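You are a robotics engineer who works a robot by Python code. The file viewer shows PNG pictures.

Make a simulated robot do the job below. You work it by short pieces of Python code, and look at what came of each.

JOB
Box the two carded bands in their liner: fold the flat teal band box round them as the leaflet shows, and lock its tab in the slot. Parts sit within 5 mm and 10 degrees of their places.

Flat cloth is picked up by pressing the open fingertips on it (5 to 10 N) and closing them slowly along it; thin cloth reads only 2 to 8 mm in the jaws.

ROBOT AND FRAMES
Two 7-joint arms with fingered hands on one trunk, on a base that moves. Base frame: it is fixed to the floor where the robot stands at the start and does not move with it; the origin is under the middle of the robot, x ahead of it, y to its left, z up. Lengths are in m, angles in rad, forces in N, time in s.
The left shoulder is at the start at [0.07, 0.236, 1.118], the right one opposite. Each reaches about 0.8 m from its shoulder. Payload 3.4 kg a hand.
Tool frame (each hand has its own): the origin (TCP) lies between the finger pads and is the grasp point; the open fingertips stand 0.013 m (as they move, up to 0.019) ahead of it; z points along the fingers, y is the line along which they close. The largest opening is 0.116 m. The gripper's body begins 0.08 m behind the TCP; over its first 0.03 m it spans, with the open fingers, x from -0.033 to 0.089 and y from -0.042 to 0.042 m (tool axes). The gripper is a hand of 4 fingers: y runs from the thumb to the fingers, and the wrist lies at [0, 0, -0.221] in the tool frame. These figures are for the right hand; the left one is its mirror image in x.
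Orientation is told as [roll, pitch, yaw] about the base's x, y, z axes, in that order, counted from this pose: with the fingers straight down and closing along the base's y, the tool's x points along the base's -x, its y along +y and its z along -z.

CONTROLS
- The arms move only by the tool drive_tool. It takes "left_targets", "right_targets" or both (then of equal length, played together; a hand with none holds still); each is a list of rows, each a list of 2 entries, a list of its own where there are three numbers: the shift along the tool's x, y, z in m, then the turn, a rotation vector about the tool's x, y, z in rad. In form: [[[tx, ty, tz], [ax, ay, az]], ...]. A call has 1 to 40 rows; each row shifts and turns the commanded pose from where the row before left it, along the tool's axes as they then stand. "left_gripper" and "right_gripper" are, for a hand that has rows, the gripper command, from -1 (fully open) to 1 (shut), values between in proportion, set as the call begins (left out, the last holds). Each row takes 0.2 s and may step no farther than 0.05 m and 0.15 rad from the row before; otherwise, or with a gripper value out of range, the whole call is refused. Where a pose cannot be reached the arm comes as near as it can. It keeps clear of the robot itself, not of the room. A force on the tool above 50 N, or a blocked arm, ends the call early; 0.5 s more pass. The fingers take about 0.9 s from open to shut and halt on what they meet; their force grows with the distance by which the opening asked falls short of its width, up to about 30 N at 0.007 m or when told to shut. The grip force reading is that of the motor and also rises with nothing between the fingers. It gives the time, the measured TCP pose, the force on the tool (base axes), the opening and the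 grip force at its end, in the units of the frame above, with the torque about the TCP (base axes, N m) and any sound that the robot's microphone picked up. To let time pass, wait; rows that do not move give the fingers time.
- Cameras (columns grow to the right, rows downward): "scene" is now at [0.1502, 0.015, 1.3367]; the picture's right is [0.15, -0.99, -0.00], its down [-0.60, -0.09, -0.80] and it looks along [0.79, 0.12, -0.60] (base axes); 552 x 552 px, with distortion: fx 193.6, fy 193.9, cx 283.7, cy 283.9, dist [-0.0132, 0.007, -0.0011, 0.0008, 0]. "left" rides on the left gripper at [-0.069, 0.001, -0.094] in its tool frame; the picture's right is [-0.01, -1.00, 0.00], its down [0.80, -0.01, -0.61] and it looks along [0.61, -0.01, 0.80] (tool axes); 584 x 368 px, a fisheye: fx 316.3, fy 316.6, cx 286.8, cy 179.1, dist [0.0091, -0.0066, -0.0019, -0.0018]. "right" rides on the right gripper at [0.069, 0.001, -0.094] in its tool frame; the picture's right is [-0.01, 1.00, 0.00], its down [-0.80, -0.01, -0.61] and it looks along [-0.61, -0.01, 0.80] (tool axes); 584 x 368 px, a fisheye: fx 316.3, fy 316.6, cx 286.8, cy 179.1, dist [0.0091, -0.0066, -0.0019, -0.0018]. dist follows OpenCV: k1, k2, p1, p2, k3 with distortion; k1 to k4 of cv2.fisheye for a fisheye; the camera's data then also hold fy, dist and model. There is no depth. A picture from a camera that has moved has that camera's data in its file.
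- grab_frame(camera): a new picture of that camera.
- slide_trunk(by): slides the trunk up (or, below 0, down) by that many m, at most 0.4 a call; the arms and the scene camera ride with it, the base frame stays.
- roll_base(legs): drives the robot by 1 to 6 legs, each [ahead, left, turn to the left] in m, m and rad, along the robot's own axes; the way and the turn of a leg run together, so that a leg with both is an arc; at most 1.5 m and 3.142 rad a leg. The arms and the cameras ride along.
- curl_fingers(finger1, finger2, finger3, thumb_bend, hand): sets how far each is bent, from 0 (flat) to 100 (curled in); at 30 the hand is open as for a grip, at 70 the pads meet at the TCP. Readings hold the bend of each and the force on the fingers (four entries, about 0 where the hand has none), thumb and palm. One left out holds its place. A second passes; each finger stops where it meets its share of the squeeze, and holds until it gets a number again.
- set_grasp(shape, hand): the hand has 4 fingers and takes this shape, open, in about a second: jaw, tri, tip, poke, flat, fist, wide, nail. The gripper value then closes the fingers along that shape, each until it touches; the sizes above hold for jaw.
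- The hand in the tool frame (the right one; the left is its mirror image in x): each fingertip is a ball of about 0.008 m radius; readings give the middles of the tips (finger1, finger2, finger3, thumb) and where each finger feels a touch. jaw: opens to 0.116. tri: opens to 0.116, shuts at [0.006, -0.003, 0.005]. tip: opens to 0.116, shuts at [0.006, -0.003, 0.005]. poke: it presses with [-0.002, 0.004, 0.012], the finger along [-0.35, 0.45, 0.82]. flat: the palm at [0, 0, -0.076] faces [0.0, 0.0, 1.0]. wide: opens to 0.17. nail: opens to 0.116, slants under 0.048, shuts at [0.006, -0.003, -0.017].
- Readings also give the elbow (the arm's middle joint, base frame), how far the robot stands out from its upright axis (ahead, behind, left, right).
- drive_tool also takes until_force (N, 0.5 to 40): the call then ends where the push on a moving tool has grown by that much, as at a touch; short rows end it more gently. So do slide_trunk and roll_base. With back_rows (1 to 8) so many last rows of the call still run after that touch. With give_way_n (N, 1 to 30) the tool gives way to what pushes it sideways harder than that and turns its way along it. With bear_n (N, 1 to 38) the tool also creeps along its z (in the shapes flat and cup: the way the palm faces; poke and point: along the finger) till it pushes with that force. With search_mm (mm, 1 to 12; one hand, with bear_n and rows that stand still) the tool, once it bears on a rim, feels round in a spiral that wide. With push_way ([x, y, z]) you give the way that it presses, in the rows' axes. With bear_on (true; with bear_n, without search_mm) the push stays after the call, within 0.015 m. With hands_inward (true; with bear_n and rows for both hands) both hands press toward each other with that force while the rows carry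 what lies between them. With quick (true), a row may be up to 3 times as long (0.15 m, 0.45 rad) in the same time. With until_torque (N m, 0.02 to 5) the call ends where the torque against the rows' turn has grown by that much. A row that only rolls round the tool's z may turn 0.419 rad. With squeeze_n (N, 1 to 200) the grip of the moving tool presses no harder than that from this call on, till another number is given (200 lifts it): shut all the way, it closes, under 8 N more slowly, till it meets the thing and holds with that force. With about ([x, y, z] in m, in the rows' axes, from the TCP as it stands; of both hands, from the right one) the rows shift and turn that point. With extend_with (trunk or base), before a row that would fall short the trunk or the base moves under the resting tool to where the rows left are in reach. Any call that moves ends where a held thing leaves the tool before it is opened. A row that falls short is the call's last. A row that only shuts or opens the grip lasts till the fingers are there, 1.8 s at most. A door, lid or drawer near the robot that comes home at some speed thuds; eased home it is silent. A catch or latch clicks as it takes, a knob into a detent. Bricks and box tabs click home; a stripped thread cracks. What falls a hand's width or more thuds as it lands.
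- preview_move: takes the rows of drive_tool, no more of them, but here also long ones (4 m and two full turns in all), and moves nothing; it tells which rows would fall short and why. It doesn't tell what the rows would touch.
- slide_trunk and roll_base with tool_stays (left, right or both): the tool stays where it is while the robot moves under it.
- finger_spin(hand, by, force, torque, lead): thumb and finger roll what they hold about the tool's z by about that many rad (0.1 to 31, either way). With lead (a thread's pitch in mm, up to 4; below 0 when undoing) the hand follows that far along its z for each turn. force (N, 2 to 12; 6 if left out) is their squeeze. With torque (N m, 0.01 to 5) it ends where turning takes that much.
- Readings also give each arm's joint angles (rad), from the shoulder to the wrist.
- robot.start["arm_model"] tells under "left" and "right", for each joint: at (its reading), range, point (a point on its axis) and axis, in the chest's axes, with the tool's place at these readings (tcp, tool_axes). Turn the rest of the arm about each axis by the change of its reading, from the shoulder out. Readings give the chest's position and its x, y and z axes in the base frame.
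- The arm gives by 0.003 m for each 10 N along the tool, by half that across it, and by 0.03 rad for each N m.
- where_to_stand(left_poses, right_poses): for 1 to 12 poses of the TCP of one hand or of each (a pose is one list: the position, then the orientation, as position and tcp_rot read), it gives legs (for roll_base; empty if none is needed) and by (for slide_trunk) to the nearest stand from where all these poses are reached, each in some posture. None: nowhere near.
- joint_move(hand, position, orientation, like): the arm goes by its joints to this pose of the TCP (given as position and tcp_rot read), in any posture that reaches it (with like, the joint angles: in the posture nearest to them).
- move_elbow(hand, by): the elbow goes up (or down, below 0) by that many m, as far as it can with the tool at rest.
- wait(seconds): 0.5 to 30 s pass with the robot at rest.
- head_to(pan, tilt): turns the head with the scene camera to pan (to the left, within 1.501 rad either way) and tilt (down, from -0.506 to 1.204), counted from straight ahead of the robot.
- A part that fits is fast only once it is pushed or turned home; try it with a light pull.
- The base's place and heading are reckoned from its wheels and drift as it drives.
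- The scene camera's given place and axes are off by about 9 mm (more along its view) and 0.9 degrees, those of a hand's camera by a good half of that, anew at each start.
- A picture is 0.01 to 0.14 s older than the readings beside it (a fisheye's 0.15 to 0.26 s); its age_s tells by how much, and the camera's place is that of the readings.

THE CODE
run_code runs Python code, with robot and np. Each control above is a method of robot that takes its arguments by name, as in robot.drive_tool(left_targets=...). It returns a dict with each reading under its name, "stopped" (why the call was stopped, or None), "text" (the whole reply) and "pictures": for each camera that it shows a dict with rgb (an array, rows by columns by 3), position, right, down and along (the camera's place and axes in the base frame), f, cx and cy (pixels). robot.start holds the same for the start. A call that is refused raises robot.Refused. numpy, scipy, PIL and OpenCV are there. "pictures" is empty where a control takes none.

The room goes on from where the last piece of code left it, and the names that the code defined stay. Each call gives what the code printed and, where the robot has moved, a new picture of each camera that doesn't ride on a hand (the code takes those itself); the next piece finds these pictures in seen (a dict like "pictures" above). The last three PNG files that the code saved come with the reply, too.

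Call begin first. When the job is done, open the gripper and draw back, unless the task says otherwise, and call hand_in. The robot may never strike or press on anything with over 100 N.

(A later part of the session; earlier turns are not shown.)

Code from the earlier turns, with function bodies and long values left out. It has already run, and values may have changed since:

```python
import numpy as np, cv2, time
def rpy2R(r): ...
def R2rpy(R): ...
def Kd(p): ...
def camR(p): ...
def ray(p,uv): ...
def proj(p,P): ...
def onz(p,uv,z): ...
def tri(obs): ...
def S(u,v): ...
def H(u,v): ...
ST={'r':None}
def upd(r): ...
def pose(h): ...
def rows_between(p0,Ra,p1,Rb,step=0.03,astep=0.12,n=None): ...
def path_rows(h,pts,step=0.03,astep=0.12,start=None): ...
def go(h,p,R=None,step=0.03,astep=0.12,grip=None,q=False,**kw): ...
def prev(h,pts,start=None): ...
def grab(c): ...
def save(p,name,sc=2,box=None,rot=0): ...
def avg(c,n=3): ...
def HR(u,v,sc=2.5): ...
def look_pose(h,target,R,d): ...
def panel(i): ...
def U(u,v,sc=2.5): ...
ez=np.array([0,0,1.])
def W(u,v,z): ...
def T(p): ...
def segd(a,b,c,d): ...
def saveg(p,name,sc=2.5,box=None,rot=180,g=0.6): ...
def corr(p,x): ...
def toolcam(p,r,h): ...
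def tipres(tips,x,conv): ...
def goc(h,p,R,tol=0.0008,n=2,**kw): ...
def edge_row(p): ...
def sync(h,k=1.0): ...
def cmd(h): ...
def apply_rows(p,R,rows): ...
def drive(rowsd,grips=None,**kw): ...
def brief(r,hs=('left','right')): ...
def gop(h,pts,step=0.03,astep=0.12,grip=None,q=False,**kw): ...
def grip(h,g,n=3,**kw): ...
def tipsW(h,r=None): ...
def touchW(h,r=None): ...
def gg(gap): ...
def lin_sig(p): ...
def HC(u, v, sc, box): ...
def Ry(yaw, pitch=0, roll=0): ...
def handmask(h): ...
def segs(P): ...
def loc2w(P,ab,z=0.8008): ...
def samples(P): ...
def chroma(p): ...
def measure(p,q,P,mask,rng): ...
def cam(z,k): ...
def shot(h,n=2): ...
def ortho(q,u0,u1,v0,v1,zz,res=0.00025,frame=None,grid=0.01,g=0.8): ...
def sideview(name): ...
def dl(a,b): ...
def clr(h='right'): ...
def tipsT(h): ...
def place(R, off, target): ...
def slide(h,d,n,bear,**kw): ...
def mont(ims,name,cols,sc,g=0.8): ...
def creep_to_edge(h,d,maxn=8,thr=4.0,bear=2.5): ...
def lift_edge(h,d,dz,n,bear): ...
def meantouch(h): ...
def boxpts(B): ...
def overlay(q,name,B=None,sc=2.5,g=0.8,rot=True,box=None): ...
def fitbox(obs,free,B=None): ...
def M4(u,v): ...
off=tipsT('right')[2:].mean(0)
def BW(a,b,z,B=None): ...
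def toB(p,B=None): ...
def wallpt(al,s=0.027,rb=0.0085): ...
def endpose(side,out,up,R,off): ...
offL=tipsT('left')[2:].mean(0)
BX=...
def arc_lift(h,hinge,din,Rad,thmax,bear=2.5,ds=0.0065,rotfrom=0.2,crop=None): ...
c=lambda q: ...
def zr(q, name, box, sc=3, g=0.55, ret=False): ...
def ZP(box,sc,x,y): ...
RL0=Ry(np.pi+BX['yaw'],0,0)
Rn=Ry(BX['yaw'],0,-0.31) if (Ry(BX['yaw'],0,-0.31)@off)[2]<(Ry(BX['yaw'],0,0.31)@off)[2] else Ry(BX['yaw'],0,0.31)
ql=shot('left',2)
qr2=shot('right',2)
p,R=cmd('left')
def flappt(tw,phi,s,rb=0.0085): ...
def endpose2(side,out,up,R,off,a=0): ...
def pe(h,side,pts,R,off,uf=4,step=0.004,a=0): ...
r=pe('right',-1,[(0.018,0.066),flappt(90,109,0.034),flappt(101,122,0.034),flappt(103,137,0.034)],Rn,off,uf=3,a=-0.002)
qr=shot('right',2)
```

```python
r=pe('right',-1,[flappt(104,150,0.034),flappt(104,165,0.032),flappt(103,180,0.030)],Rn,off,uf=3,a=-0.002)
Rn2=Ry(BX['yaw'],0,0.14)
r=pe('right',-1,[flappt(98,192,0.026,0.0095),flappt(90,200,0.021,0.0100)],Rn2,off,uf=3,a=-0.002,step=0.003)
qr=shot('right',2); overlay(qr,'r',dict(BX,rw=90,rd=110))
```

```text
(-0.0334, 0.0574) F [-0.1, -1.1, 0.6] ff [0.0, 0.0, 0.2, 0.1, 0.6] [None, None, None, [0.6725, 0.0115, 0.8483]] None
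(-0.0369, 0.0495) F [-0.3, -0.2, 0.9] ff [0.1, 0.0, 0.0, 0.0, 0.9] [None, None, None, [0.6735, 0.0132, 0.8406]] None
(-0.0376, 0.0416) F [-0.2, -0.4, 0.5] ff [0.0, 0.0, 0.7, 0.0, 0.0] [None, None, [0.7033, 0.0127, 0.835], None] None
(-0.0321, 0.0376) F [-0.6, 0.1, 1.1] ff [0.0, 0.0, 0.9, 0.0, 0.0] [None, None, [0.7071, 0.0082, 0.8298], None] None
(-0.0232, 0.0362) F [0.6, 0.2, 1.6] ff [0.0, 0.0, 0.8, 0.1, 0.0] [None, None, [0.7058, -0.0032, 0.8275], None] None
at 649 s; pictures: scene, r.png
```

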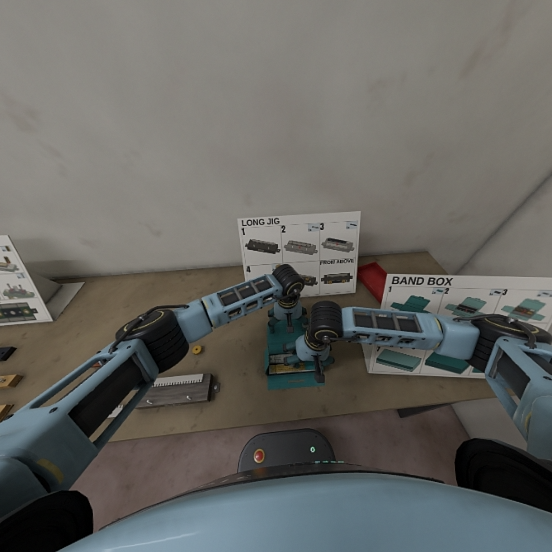

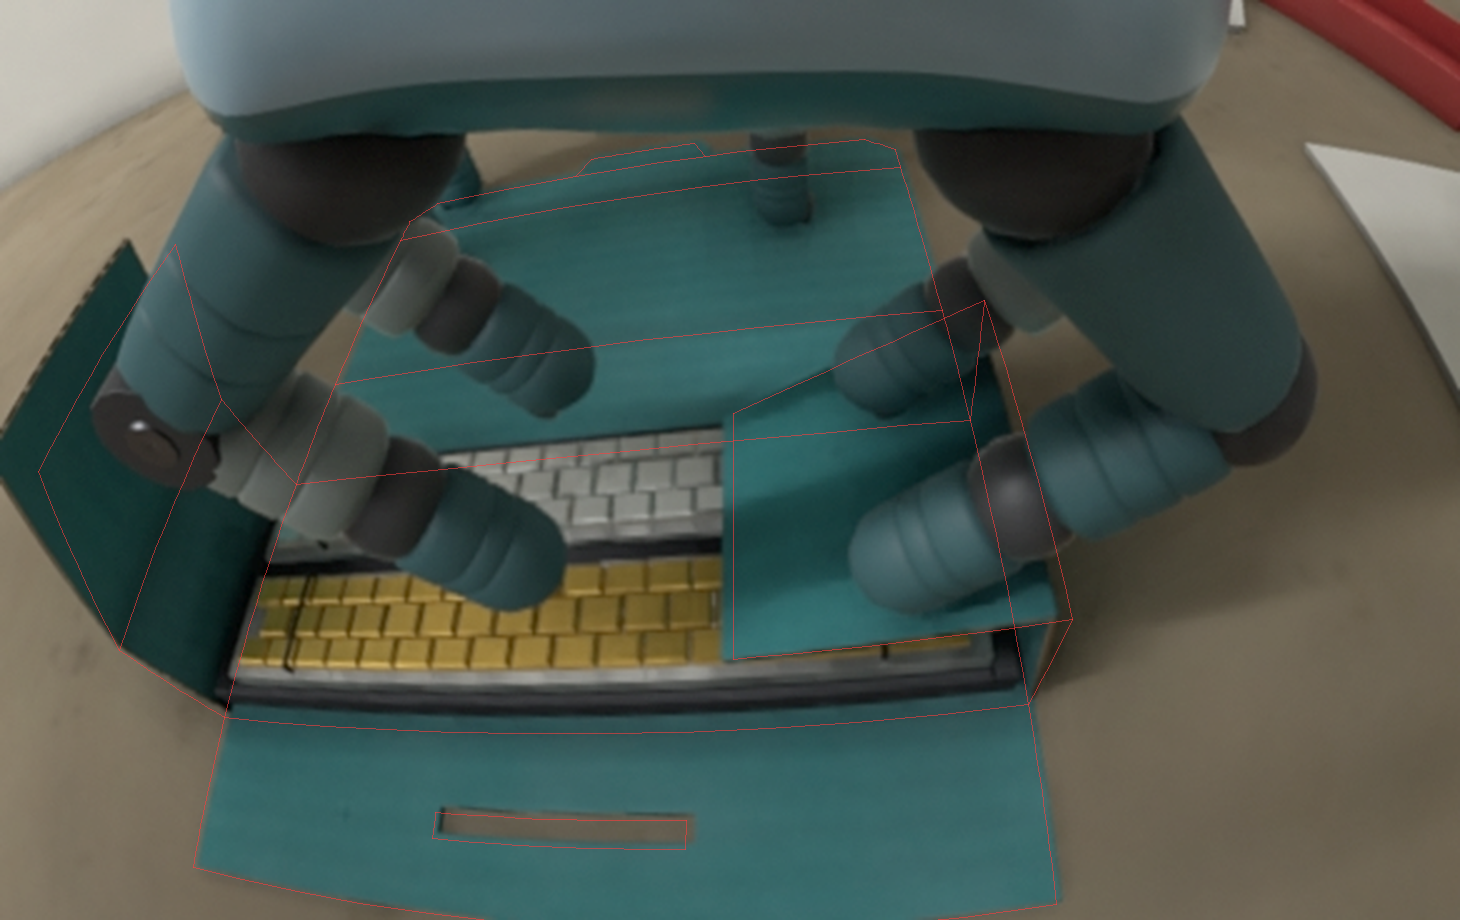

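```python
r=pe('right',-1,[(-0.0205,0.0358),(-0.0195,0.035)],Rn2,off,uf=2,a=-0.002,step=0.002)
qr=shot('right',2); overlay(qr,'r',dict(BX,rw=90,rd=112,lw=85))
for i in range(3):
    upd(robot.wait(seconds=5)); print(ST['r']['right_finger forces'],ST['r']['right_contact_force'])
r=go('right',*endpose2(-1,-0.0195,0.065,Rn2,off,-0.002),step=0.005)
r=go('right',*endpose2(-1,0.02,0.10,Rn2,off,-0.002),step=0.02)
qr2=shot('right',2); overlay(qr2,'r2',dict(BX,rw=82,rd=90,lw=85))
```

```text
(-0.0205, 0.0358) F [1.3, 0.0, 1.8] ff [0.1, 0.0, 1.8, 0.1, 0.1] [None, None, [0.7043, -0.0066, 0.8282], None] None
STOPPED: stopped in row 1 (right hand): the force on the tool changed by as much as was asked; the 
right uvz [0.6871, 0.0248, 0.8261] rpy [0.137, 0.004, -0.179] F [1.1, 0.9, 4.3] gap 0.0451 ff [0.0, 0.0, 2.8, 0.0, 0.7, 0.1]
(-0.0195, 0.035) F [1.1, 0.9, 4.3] ff [0.0, 0.0, 2.8, 0.0, 0.7] [None, None, [0.7061, -0.0054, 0.8279], [0.6717, -0.0036, 0.8279]] stopped in row 1 (right hand): the force on the tool changed by as much as was asked; the commanded pose now lies on the row's line, as far along as the tool got
[0.0, 0.1, 2.1, 0.0, 0.1, 0.0] [0.9, 0.9, 2.3]
[0.0, 0.0, 1.9, 0.0, 0.0, 0.0] [-1.1, 0.0, 3.2]
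[0.1, 0.0, 2.4, 0.0, 0.1, 0.0] [0.5, 0.6, 2.4]
right uvz [0.6871, 0.0211, 0.8527] rpy [0.14, -0.004, -0.181] F [0.0, 0.3, 0.5] gap 0.0442 ff [0.0, 0.0, 0.0, 0.0, 0.0, 0.0]
right uvz [0.6868, -0.0166, 0.8888] rpy [0.144, -0.005, -0.181] F [0.0, 0.3, -0.3] gap 0.0442 ff [0.0, 0.0, 0.0, 0.0, 0.0, 0.1]
at 669 s; pictures: scene, r.png, r2.png
```

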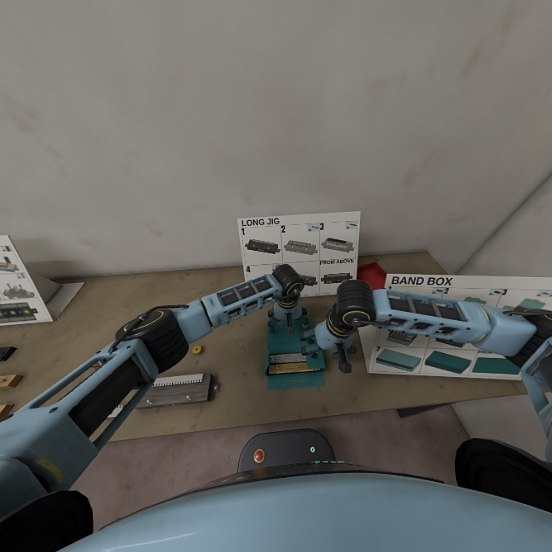

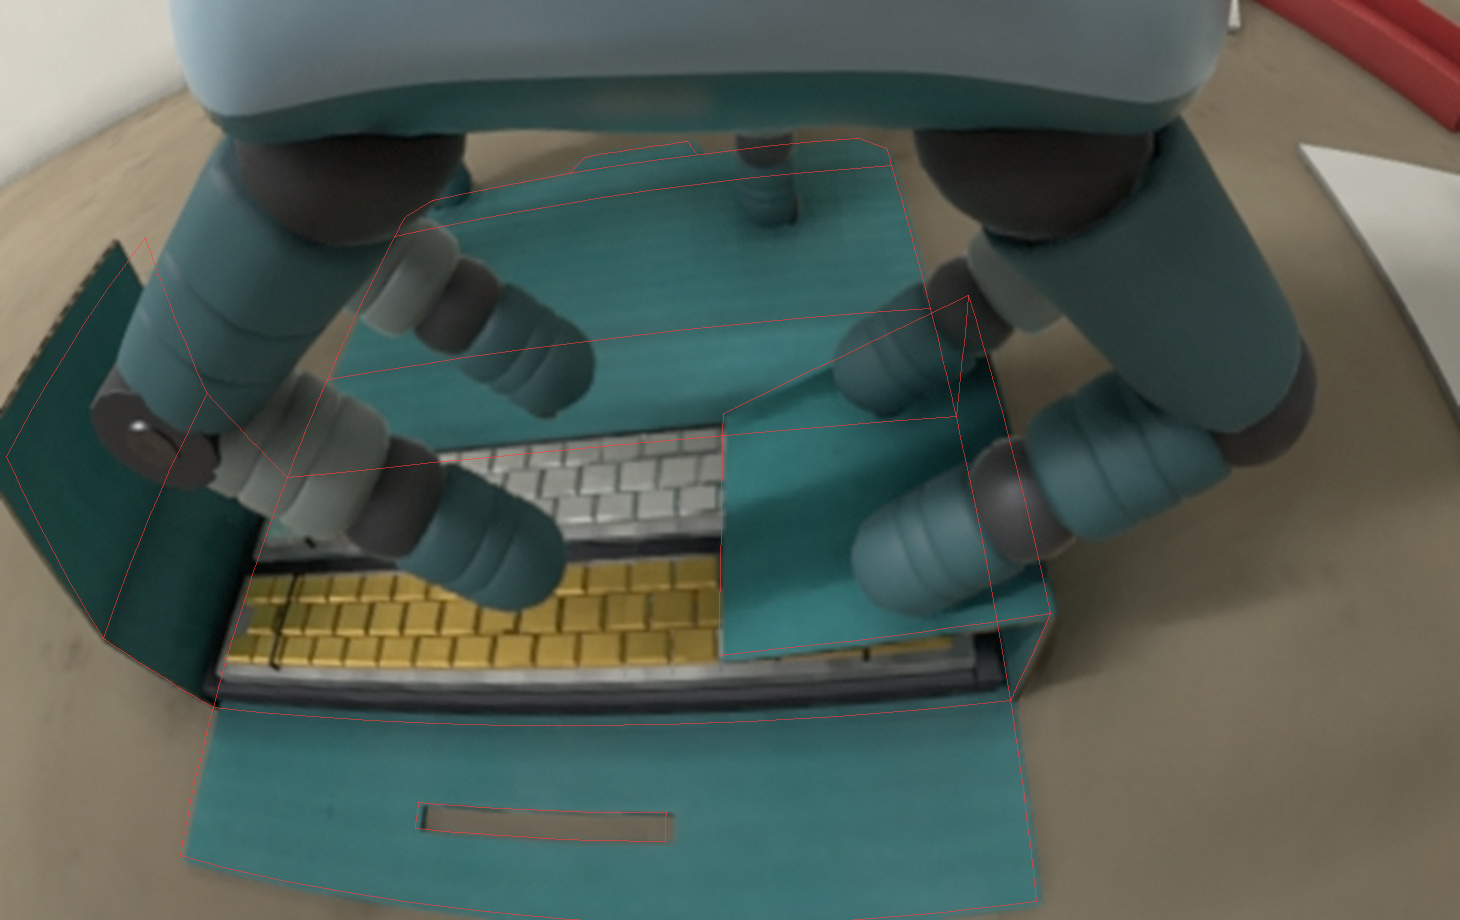

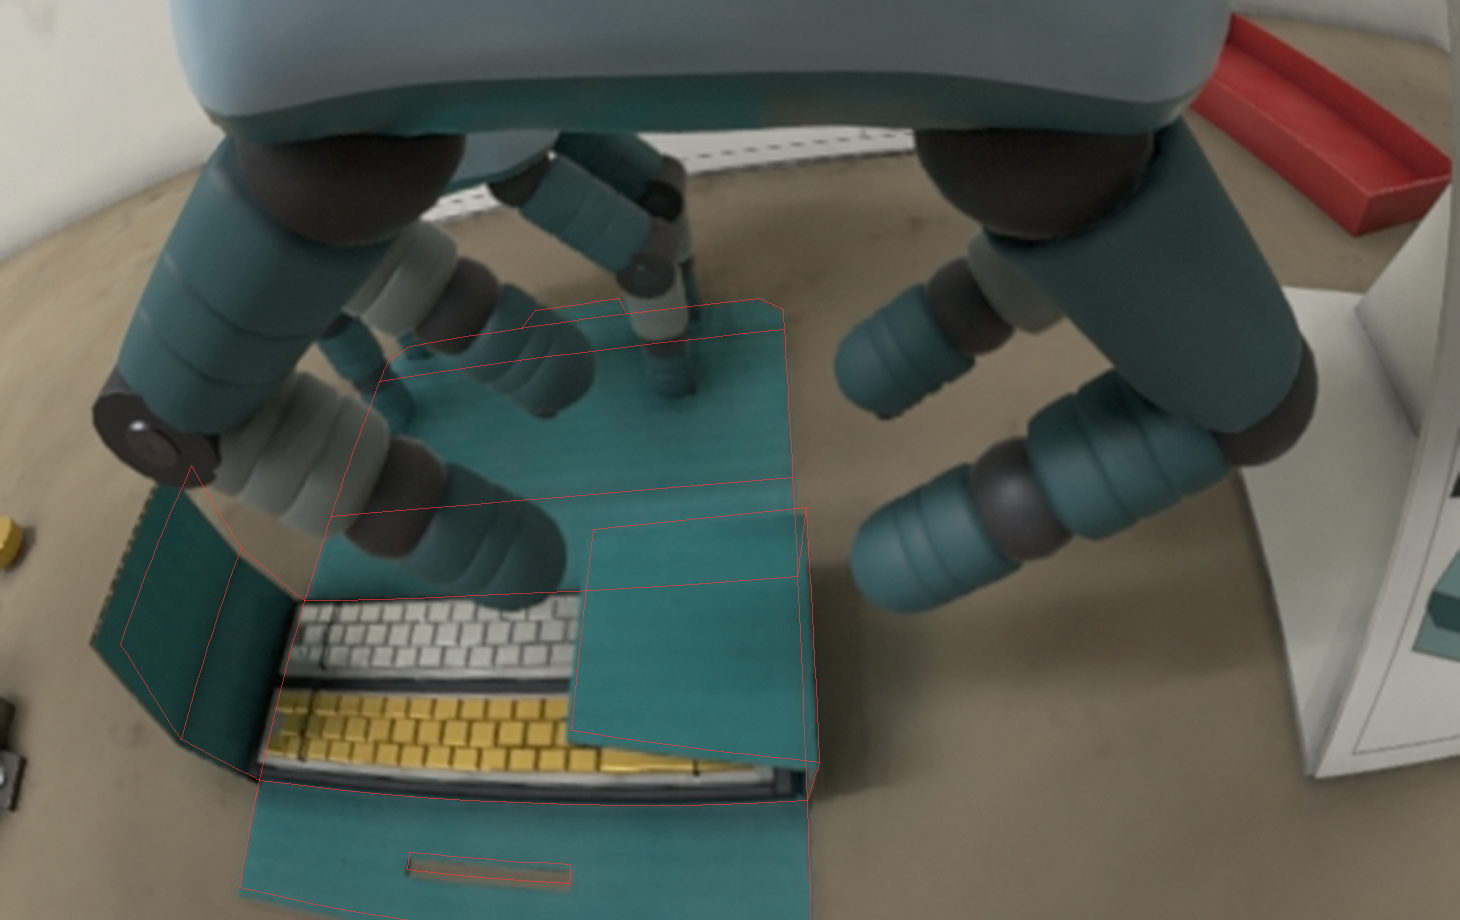

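```python
BX.update(rw=83,rd=92,lw=83)
sync('left'); p,R=cmd('left')
r=go('left',p+ez*0.008,RL0,step=0.004,q=True)
r=go('left',BW(0.128,0.03,0.13),RL0,step=0.03,q=True)
upd(robot.set_grasp(shape='nail',hand='left')); sync('left')
RnL=Ry(np.pi+BX['yaw'],0,0.31)
r=go('left',*endpose2(1,0.03,0.135,RnL,offL),grip=gg(0.045))
upd(robot.set_grasp(shape='jaw',hand='right')); sync('right')
RR0=Ry(BX['yaw'],0,0)
r=gop('right',[(BW(0.0,-0.06,0.12),RR0),(BW(0.124,-0.015,0.12),RR0)],grip=gg(0.09)); clr('right')
r=go('right',BW(0.124,-0.015,0.06),RR0); clr('right')
r=go('right',BW(0.124,-0.015,0.020),RR0,q=True); clr('right')
r=drive({'right':[[[0,0,0.002],[0,0,0]]]*2+[[[0,0,0],[0,0,0]]]*8},bear_n=7,bear_on=True); brief(r,('right',)); print(touchW('right'))
ql=shot('left',2); overlay(ql,'l',BX)
```

```text
left uvz [0.6912, 0.1388, 0.9323] rpy [0.309, -0.001, 2.957] F [-0.4, -0.2, -0.7] gap 0.048 ff [0.0, 0.0, 0.0, 0.0, 0.1, 0.0]
right uvz [0.8145, 0.0376, 0.9191] rpy [0.0, 0.004, -0.181] F [-0.1, 0.4, 0.2] gap 0.0905 ff [0.0, 0.0, 0.0, 0.0, 0.0, 0.1]
elbow [ 0.663 -0.229  1.11 ] wrist [0.815 0.038 1.14 ] to leaflet: forearm 0.097 hand 0.225 cam 0.217
right uvz [0.8138, 0.0373, 0.8597] rpy [-0.002, 0.004, -0.181] F [0.9, 1.2, -0.1] gap 0.0905 ff [0.0, 0.0, 0.0, 0.0, 0.0, 0.0]
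elbow [ 0.651 -0.22   1.088] wrist [0.815 0.038 1.081] to leaflet: forearm 0.091 hand 0.224 cam 0.211
elbow [ 0.646 -0.216  1.075] wrist [0.815 0.039 1.041] to leaflet: forearm 0.085 hand 0.226 cam 0.211
right uvz [0.8139, 0.0376, 0.8145] rpy [0.001, 0.0, -0.18] F [-0.09, -0.44, 7.96] gap 0.0902 ff [0.2, 4.6, 0.7, 0.0, 1.8, 0.0]
[None, [0.8341, 0.0955, 0.8025], [0.8307, -0.019, 0.802], [0.7951, -0.0201, 0.8028]]
at 682 s; pictures: scene, l.png
```

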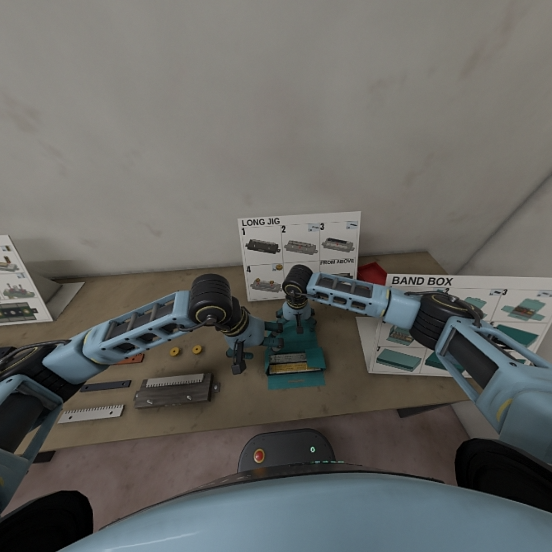

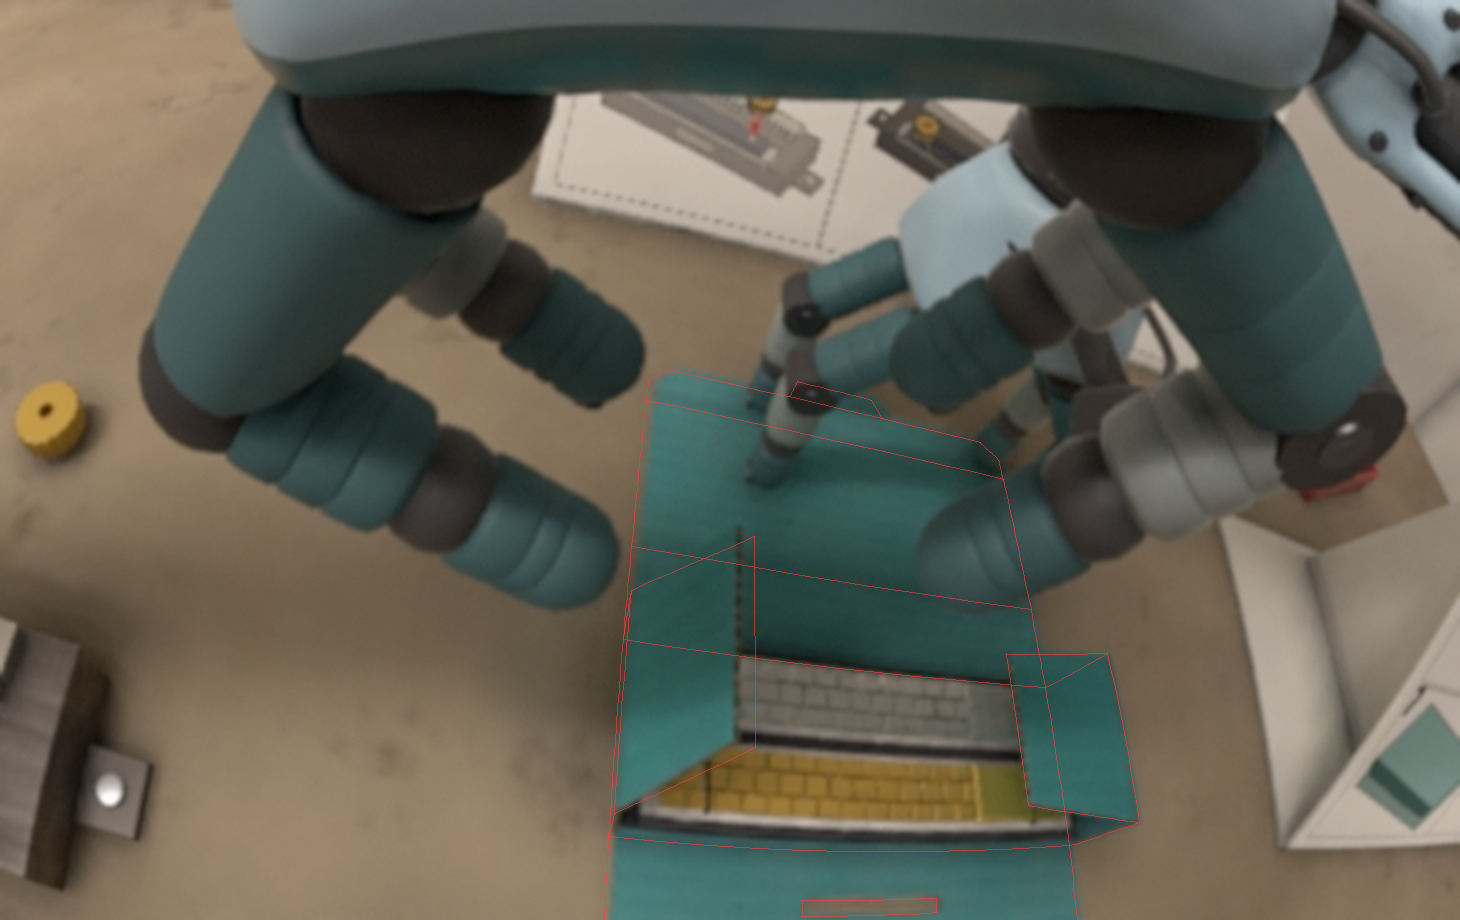

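```python
r=go('left',*endpose2(1,0.012,0.072,RnL,offL,-0.002),step=0.015,q=True)
r=pe('left',1,[flappt(92,122,0.040),flappt(101,135,0.040),flappt(102,150,0.038),flappt(103,165,0.034),flappt(102,180,0.030)],RnL,offL,uf=3,a=-0.002)
RnL2=Ry(np.pi+BX['yaw'],0,0.14)
r=pe('left',1,[flappt(98,192,0.026,0.0095),flappt(90,200,0.021,0.0100)],RnL2,offL,uf=2.5,a=-0.002,step=0.003)
ql=shot('left',2); overlay(ql,'l',dict(BX,lw=90,ld=110))
```

```text
(-0.0152, 0.0724) F [-0.3, 0.3, -0.3] ff [0.0, 0.1, 0.0, 0.1, 0.0] [] None
(-0.0288, 0.0677) F [0.5, 0.9, 0.7] ff [0.1, 0.0, 0.2, 0.0, 0.0] [] None
(-0.0357, 0.0596) F [1.1, -0.1, -0.3] ff [0.1, 0.0, 0.1, 0.0, 0.5] [None, None, None, [0.6714, 0.1015, 0.8514]] None
(-0.0383, 0.0501) F [0.7, 0.1, 1.0] ff [0.0, 0.1, 0.0, 0.0, 0.9] [None, None, None, [0.6764, 0.1, 0.8417]] None
(-0.0371, 0.0418) F [-0.4, -0.4, 0.3] ff [0.0, 0.1, 0.6, 0.1, 0.0] [None, None, [0.7041, 0.0986, 0.8339], None] None
(-0.0321, 0.0376) F [-0.4, 0.3, 0.7] ff [0.0, 0.0, 0.8, 0.1, 0.1] [None, None, [0.7078, 0.1057, 0.8293], None] None
(-0.0232, 0.0362) F [-0.9, -0.4, 0.9] ff [0.0, 0.0, 1.1, 0.1, 0.1] [None, None, [0.709, 0.1178, 0.827], None] None
at 696 s; pictures: scene, l.png
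```

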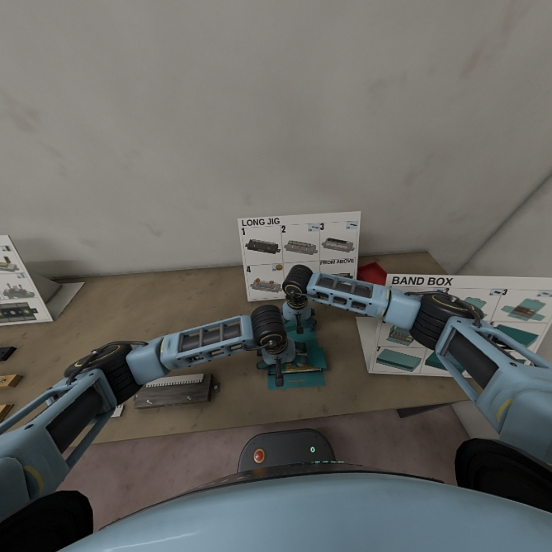

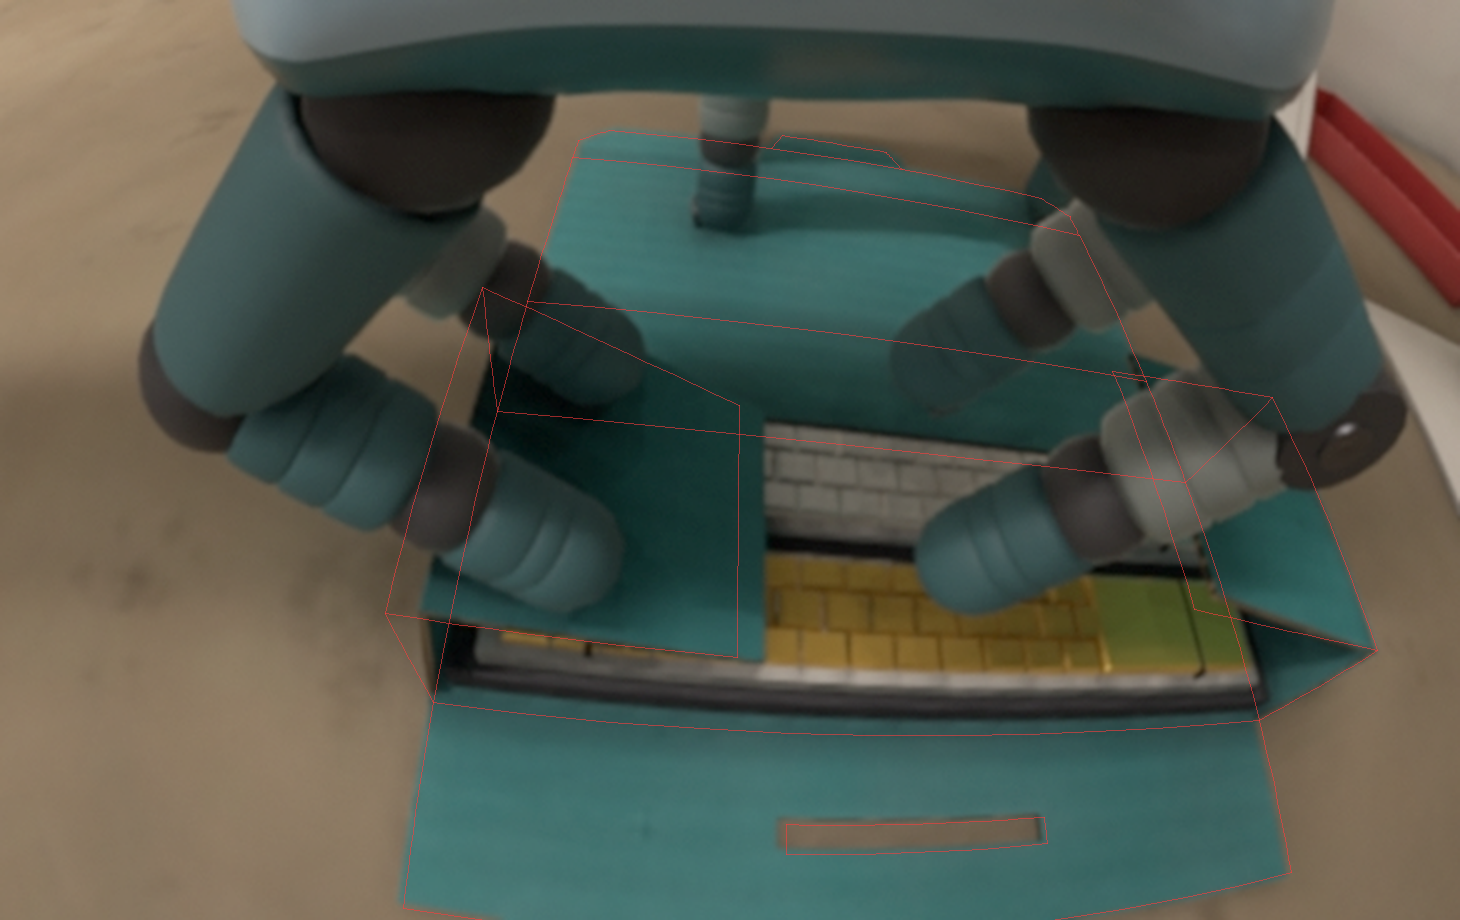

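```python
r=pe('left',1,[(-0.0205,0.0362),(-0.019,0.0358)],RnL2,offL,uf=2,a=-0.002,step=0.002)
ql=shot('left',2); overlay(ql,'l',dict(BX,lw=90,ld=112))
for i in range(3):
    upd(robot.wait(seconds=5)); print(ST['r']['left_finger forces'],ST['r']['left_contact_force'])
r=go('left',*endpose2(1,-0.019,0.065,RnL2,offL,-0.002),step=0.005)
r=go('left',*endpose2(1,0.0,0.10,RnL2,offL,-0.002),step=0.02)
ql2=shot('left',2); overlay(ql2,'l2',dict(BX,lw=83,ld=90))
```

```text
(-0.0205, 0.0362) F [-0.2, -0.3, 0.3] ff [0.0, 0.1, 1.6, 0.0, 0.0] [None, None, [0.7095, 0.1205, 0.8286], None] None
(-0.019, 0.0358) F [0.0, -0.8, 2.8] ff [0.0, 0.0, 2.7, 0.0, 0.0] [None, None, [0.71, 0.1208, 0.8284], None] None
[0.1, 0.0, 2.9, 0.0, 0.0, 0.0] [0.3, 0.0, 3.3]
[0.0, 0.1, 2.8, 0.1, 0.0, 0.0] [0.1, 0.7, 3.8]
[0.1, 0.1, 3.1, 0.1, 0.0, 0.0] [0.6, 0.4, 4.1]
left uvz [0.69, 0.0906, 0.8536] rpy [0.141, -0.003, 2.958] F [0.1, -0.9, -0.5] gap 0.0437 ff [0.0, 0.0, 0.1, 0.0, 0.1, 0.0]
left uvz [0.6897, 0.1102, 0.8894] rpy [0.141, -0.003, 2.958] F [0.7, -0.2, 0.5] gap 0.0437 ff [0.1, 0.0, 0.0, 0.1, 0.0, 0.0]
at 715 s; pictures: scene, l.png, l2.png
```

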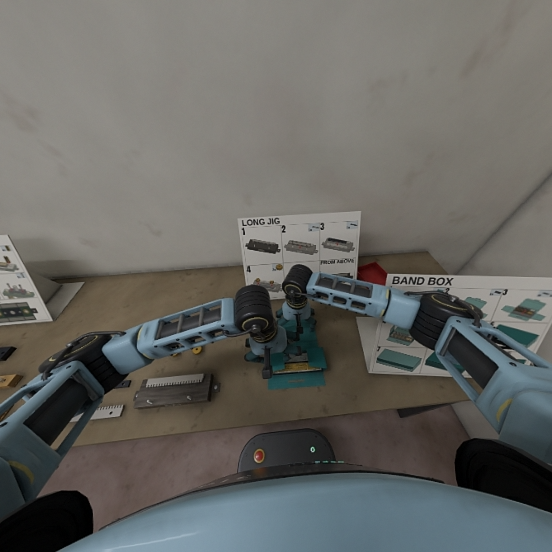

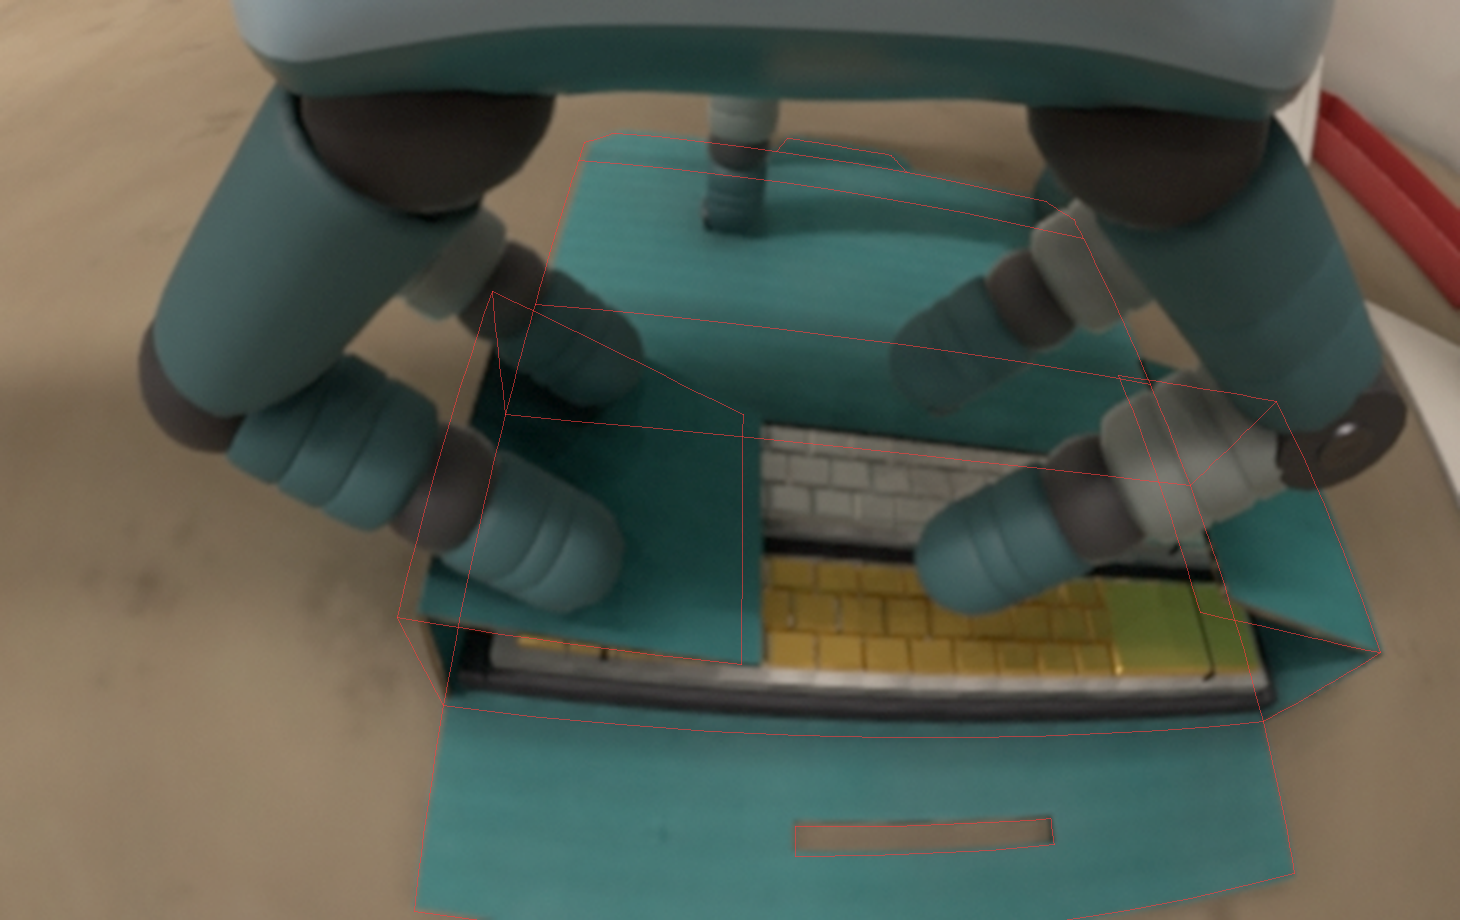

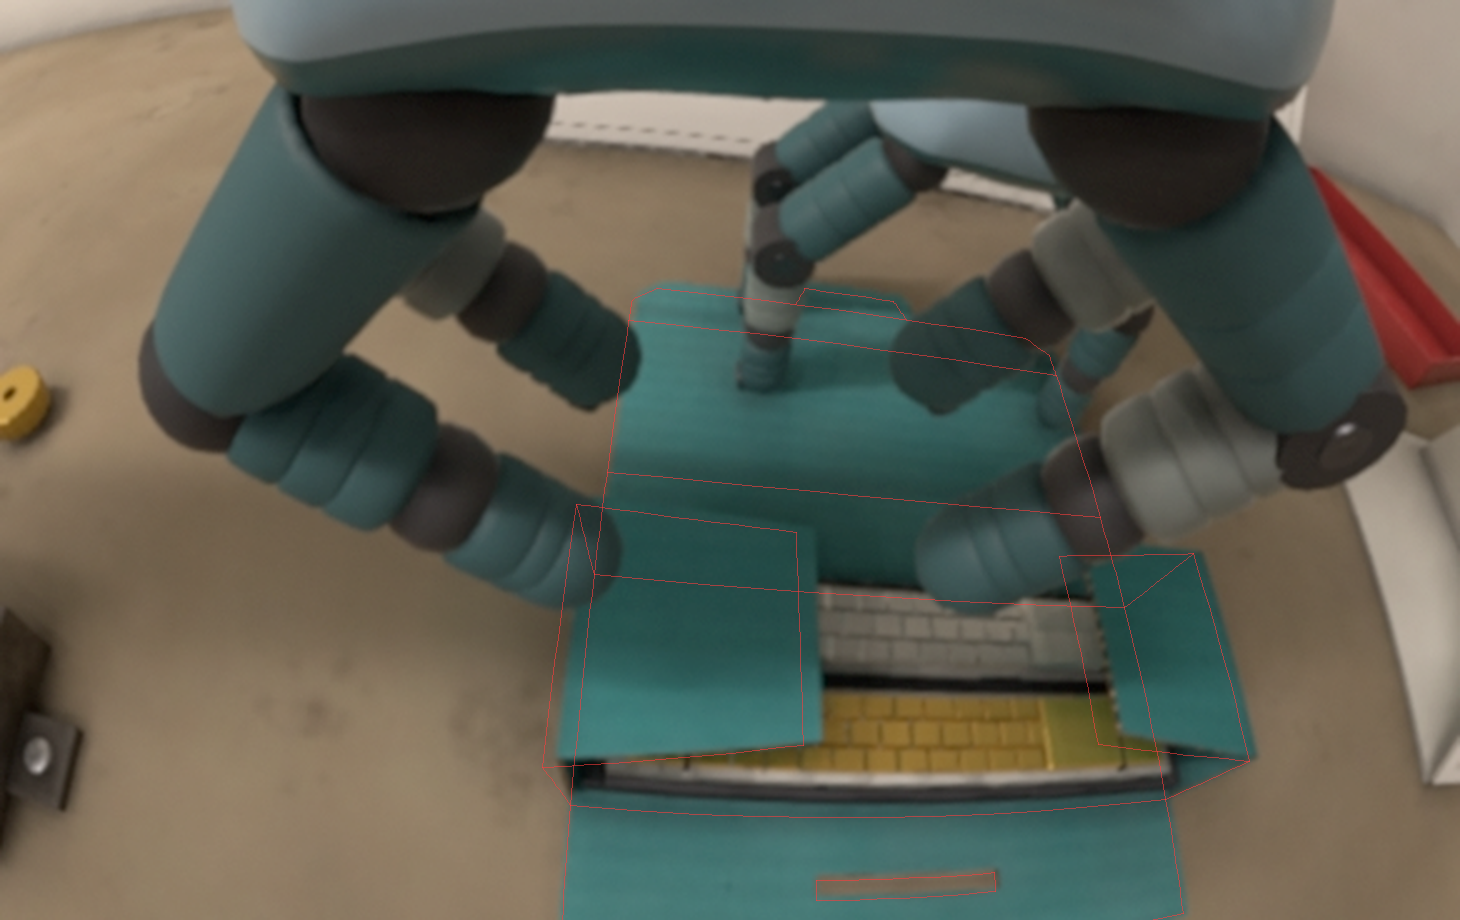

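```python
r=go('left',W(0.57,0.20,0.96),Ry(np.pi,0,0),q=True)
print(ST['r']['left_elbow'], [k for k in ST['r'] if 'stand' in k or 'out' in k or 'base' in k or 'chest' in k])
ql=shot('left',3); overlay(ql,'l',dict(BX,lw=87,ld=85))
print(ST['r']['text'][-900:])
```

```text
[0.6487, 0.34, 1.0013] ['left hand out of reach, approached as far as the arm can', "left joints allow a turn about the tool's z of", 'stands out', 'chest position', 'chest axes']

right_torque: [0.09, 0.04, 0.06]
right_finger_gap: 0.0899
right_finger_force: 0.0
right_shape: jaw
right_bend: [39.0, 39.0, 39.0, 39.0]
right_finger forces: [3.2, 1.5, 0.6, 0.0, 2.3, 0.0]
right_fingertips: [[0.0188, 0.0525, 0.0055], [-0.0189, 0.0527, 0.0055], [-0.0186, -0.0529, 0.004], [0.0192, -0.0535, 0.0052]]
right_touch: [[0.0179, 0.0577, 0.0128], [-0.0196, 0.0581, 0.012], [-0.0193, -0.0567, 0.0119], [0.0178, -0.0576, 0.0117]]
right_joint angles: [1.023, 0.417, -1.389, 1.517, -2.065, 1.491, 2.665]
right_elbow: [0.602, -0.3167, 1.0736]
left joints allow a turn about the tool's z of: [6.283, 0.0]
trunk travel left (down, up): [-0.712, 0.228]
robot x, y, heading: [0.3613, 0.0533, -0.157]
stands out: [0.512, 0.263, 0.401, 0.389]
chest position: [0.3652, 0.0494, 1.2048]
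chest axes: [[0.9874, -0.1581, -0.0018], [0.1581, 0.9874, 0.0], [0.0018, -0.0003, 1.0]]
head pan, tilt: [-0.101, 0.852]
at 716 s; pictures: scene, l.png
```

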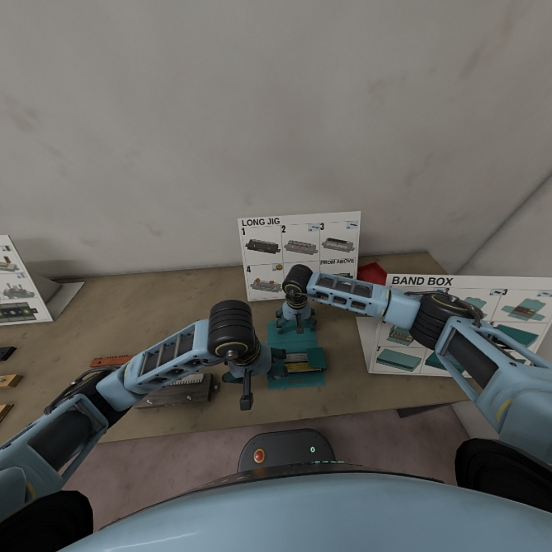

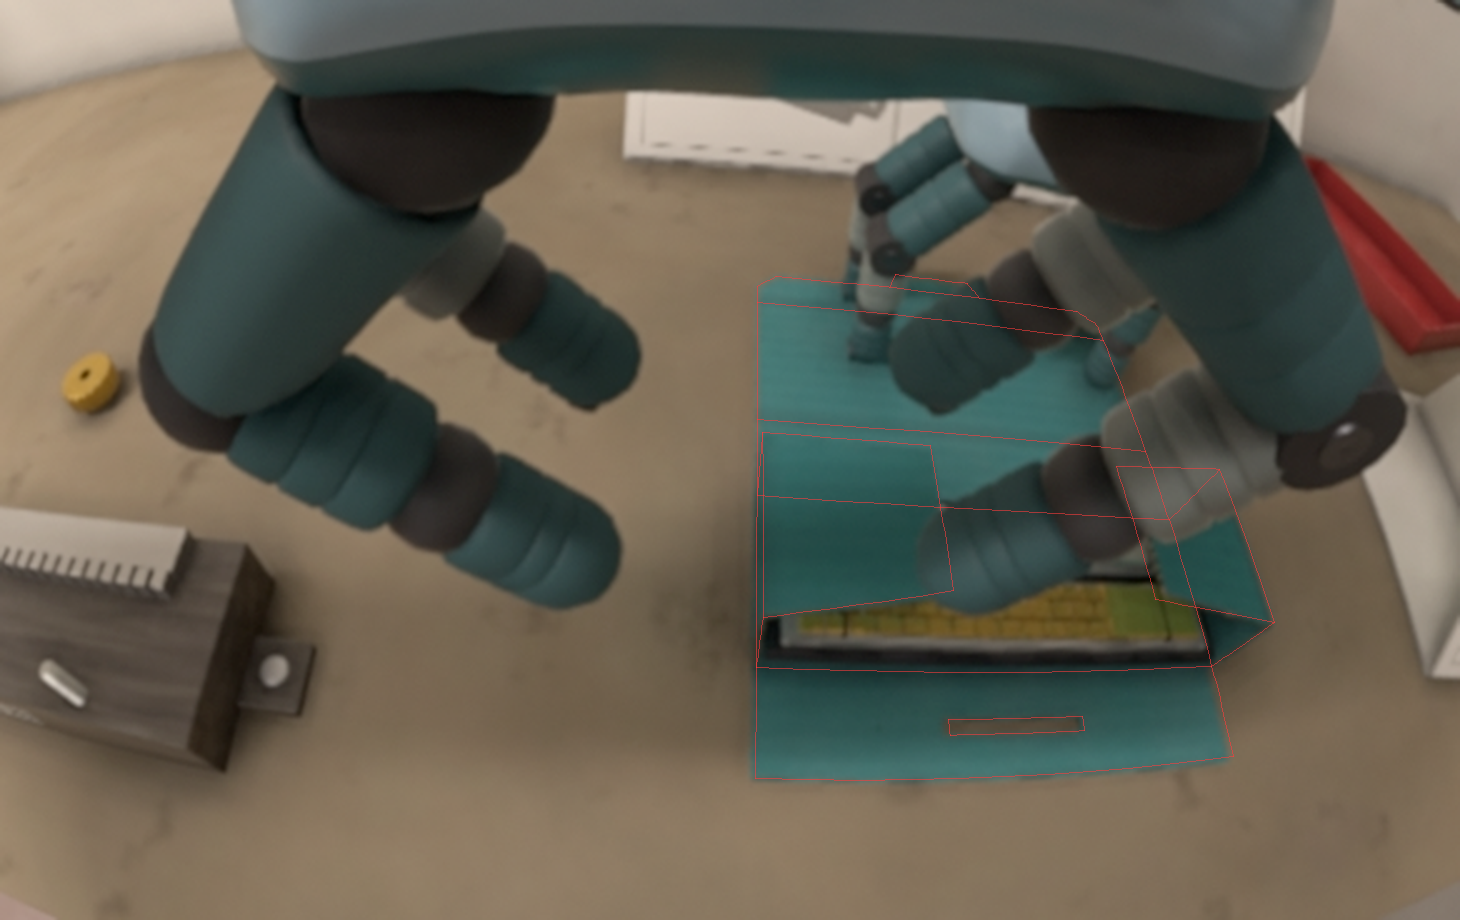

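```python
sync('left'); sync('right'); print(T(pose('left')[0]))
p,R=cmd('right'); r=go('right',p+ez*0.008,RR0,step=0.004,q=True)
r=go('right',BW(0.11,0.0,0.12),RR0,q=True); clr('right')
upd(robot.roll_base(legs=[[-0.17,0,0]])); sync('left'); sync('right')
print(ST['r']['robot x, y, heading'], ST['r']['stopped']); brief(ST['r'])
r=go('left',W(0.56,0.21,0.96),Ry(np.pi,0,0))
r=go('right',W(0.60,0.03,0.96),Ry(0,0,0))
ql=shot('left',3); overlay(ql,'l',dict(BX,lw=87,ld=85))
qr=shot('right',3); overlay(qr,'r',dict(BX,lw=87,ld=85))
```

```text
[0.63661412 0.1507497  0.9196    ]
elbow [ 0.663 -0.217  1.103] wrist [0.801 0.054 1.142] to leaflet: forearm 0.103 hand 0.237 cam 0.234
[0.1903, 0.0768, -0.162] None
left uvz [0.4652, 0.1492, 0.9189] rpy [0.081, 0.004, 2.964] F [0.4, 0.4, -0.7] gap 0.0442 ff [0.0, 0.0, 0.0, 0.0, 0.0, 0.0]
right uvz [0.627, 0.0526, 0.9207] rpy [0.002, -0.005, -0.191] F [0.3, 0.1, -0.1] gap 0.09 ff [0.0, 0.1, 0.0, 0.0, 0.0, 0.1]
left uvz [0.5584, 0.2115, 0.9607] rpy [-0.001, -0.002, 2.979] F [0.1, -0.3, -0.6] gap 0.0442 ff [0.1, 0.0, 0.0, 0.0, 0.0, 0.0]
right uvz [0.6036, 0.0319, 0.9584] rpy [0.0, -0.001, -0.156] F [-0.7, 0.0, 0.6] gap 0.09 ff [0.0, 0.0, 0.0, 0.0, 0.1, 0.1]
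at 723 s; pictures: scene, l.png, r.png
```

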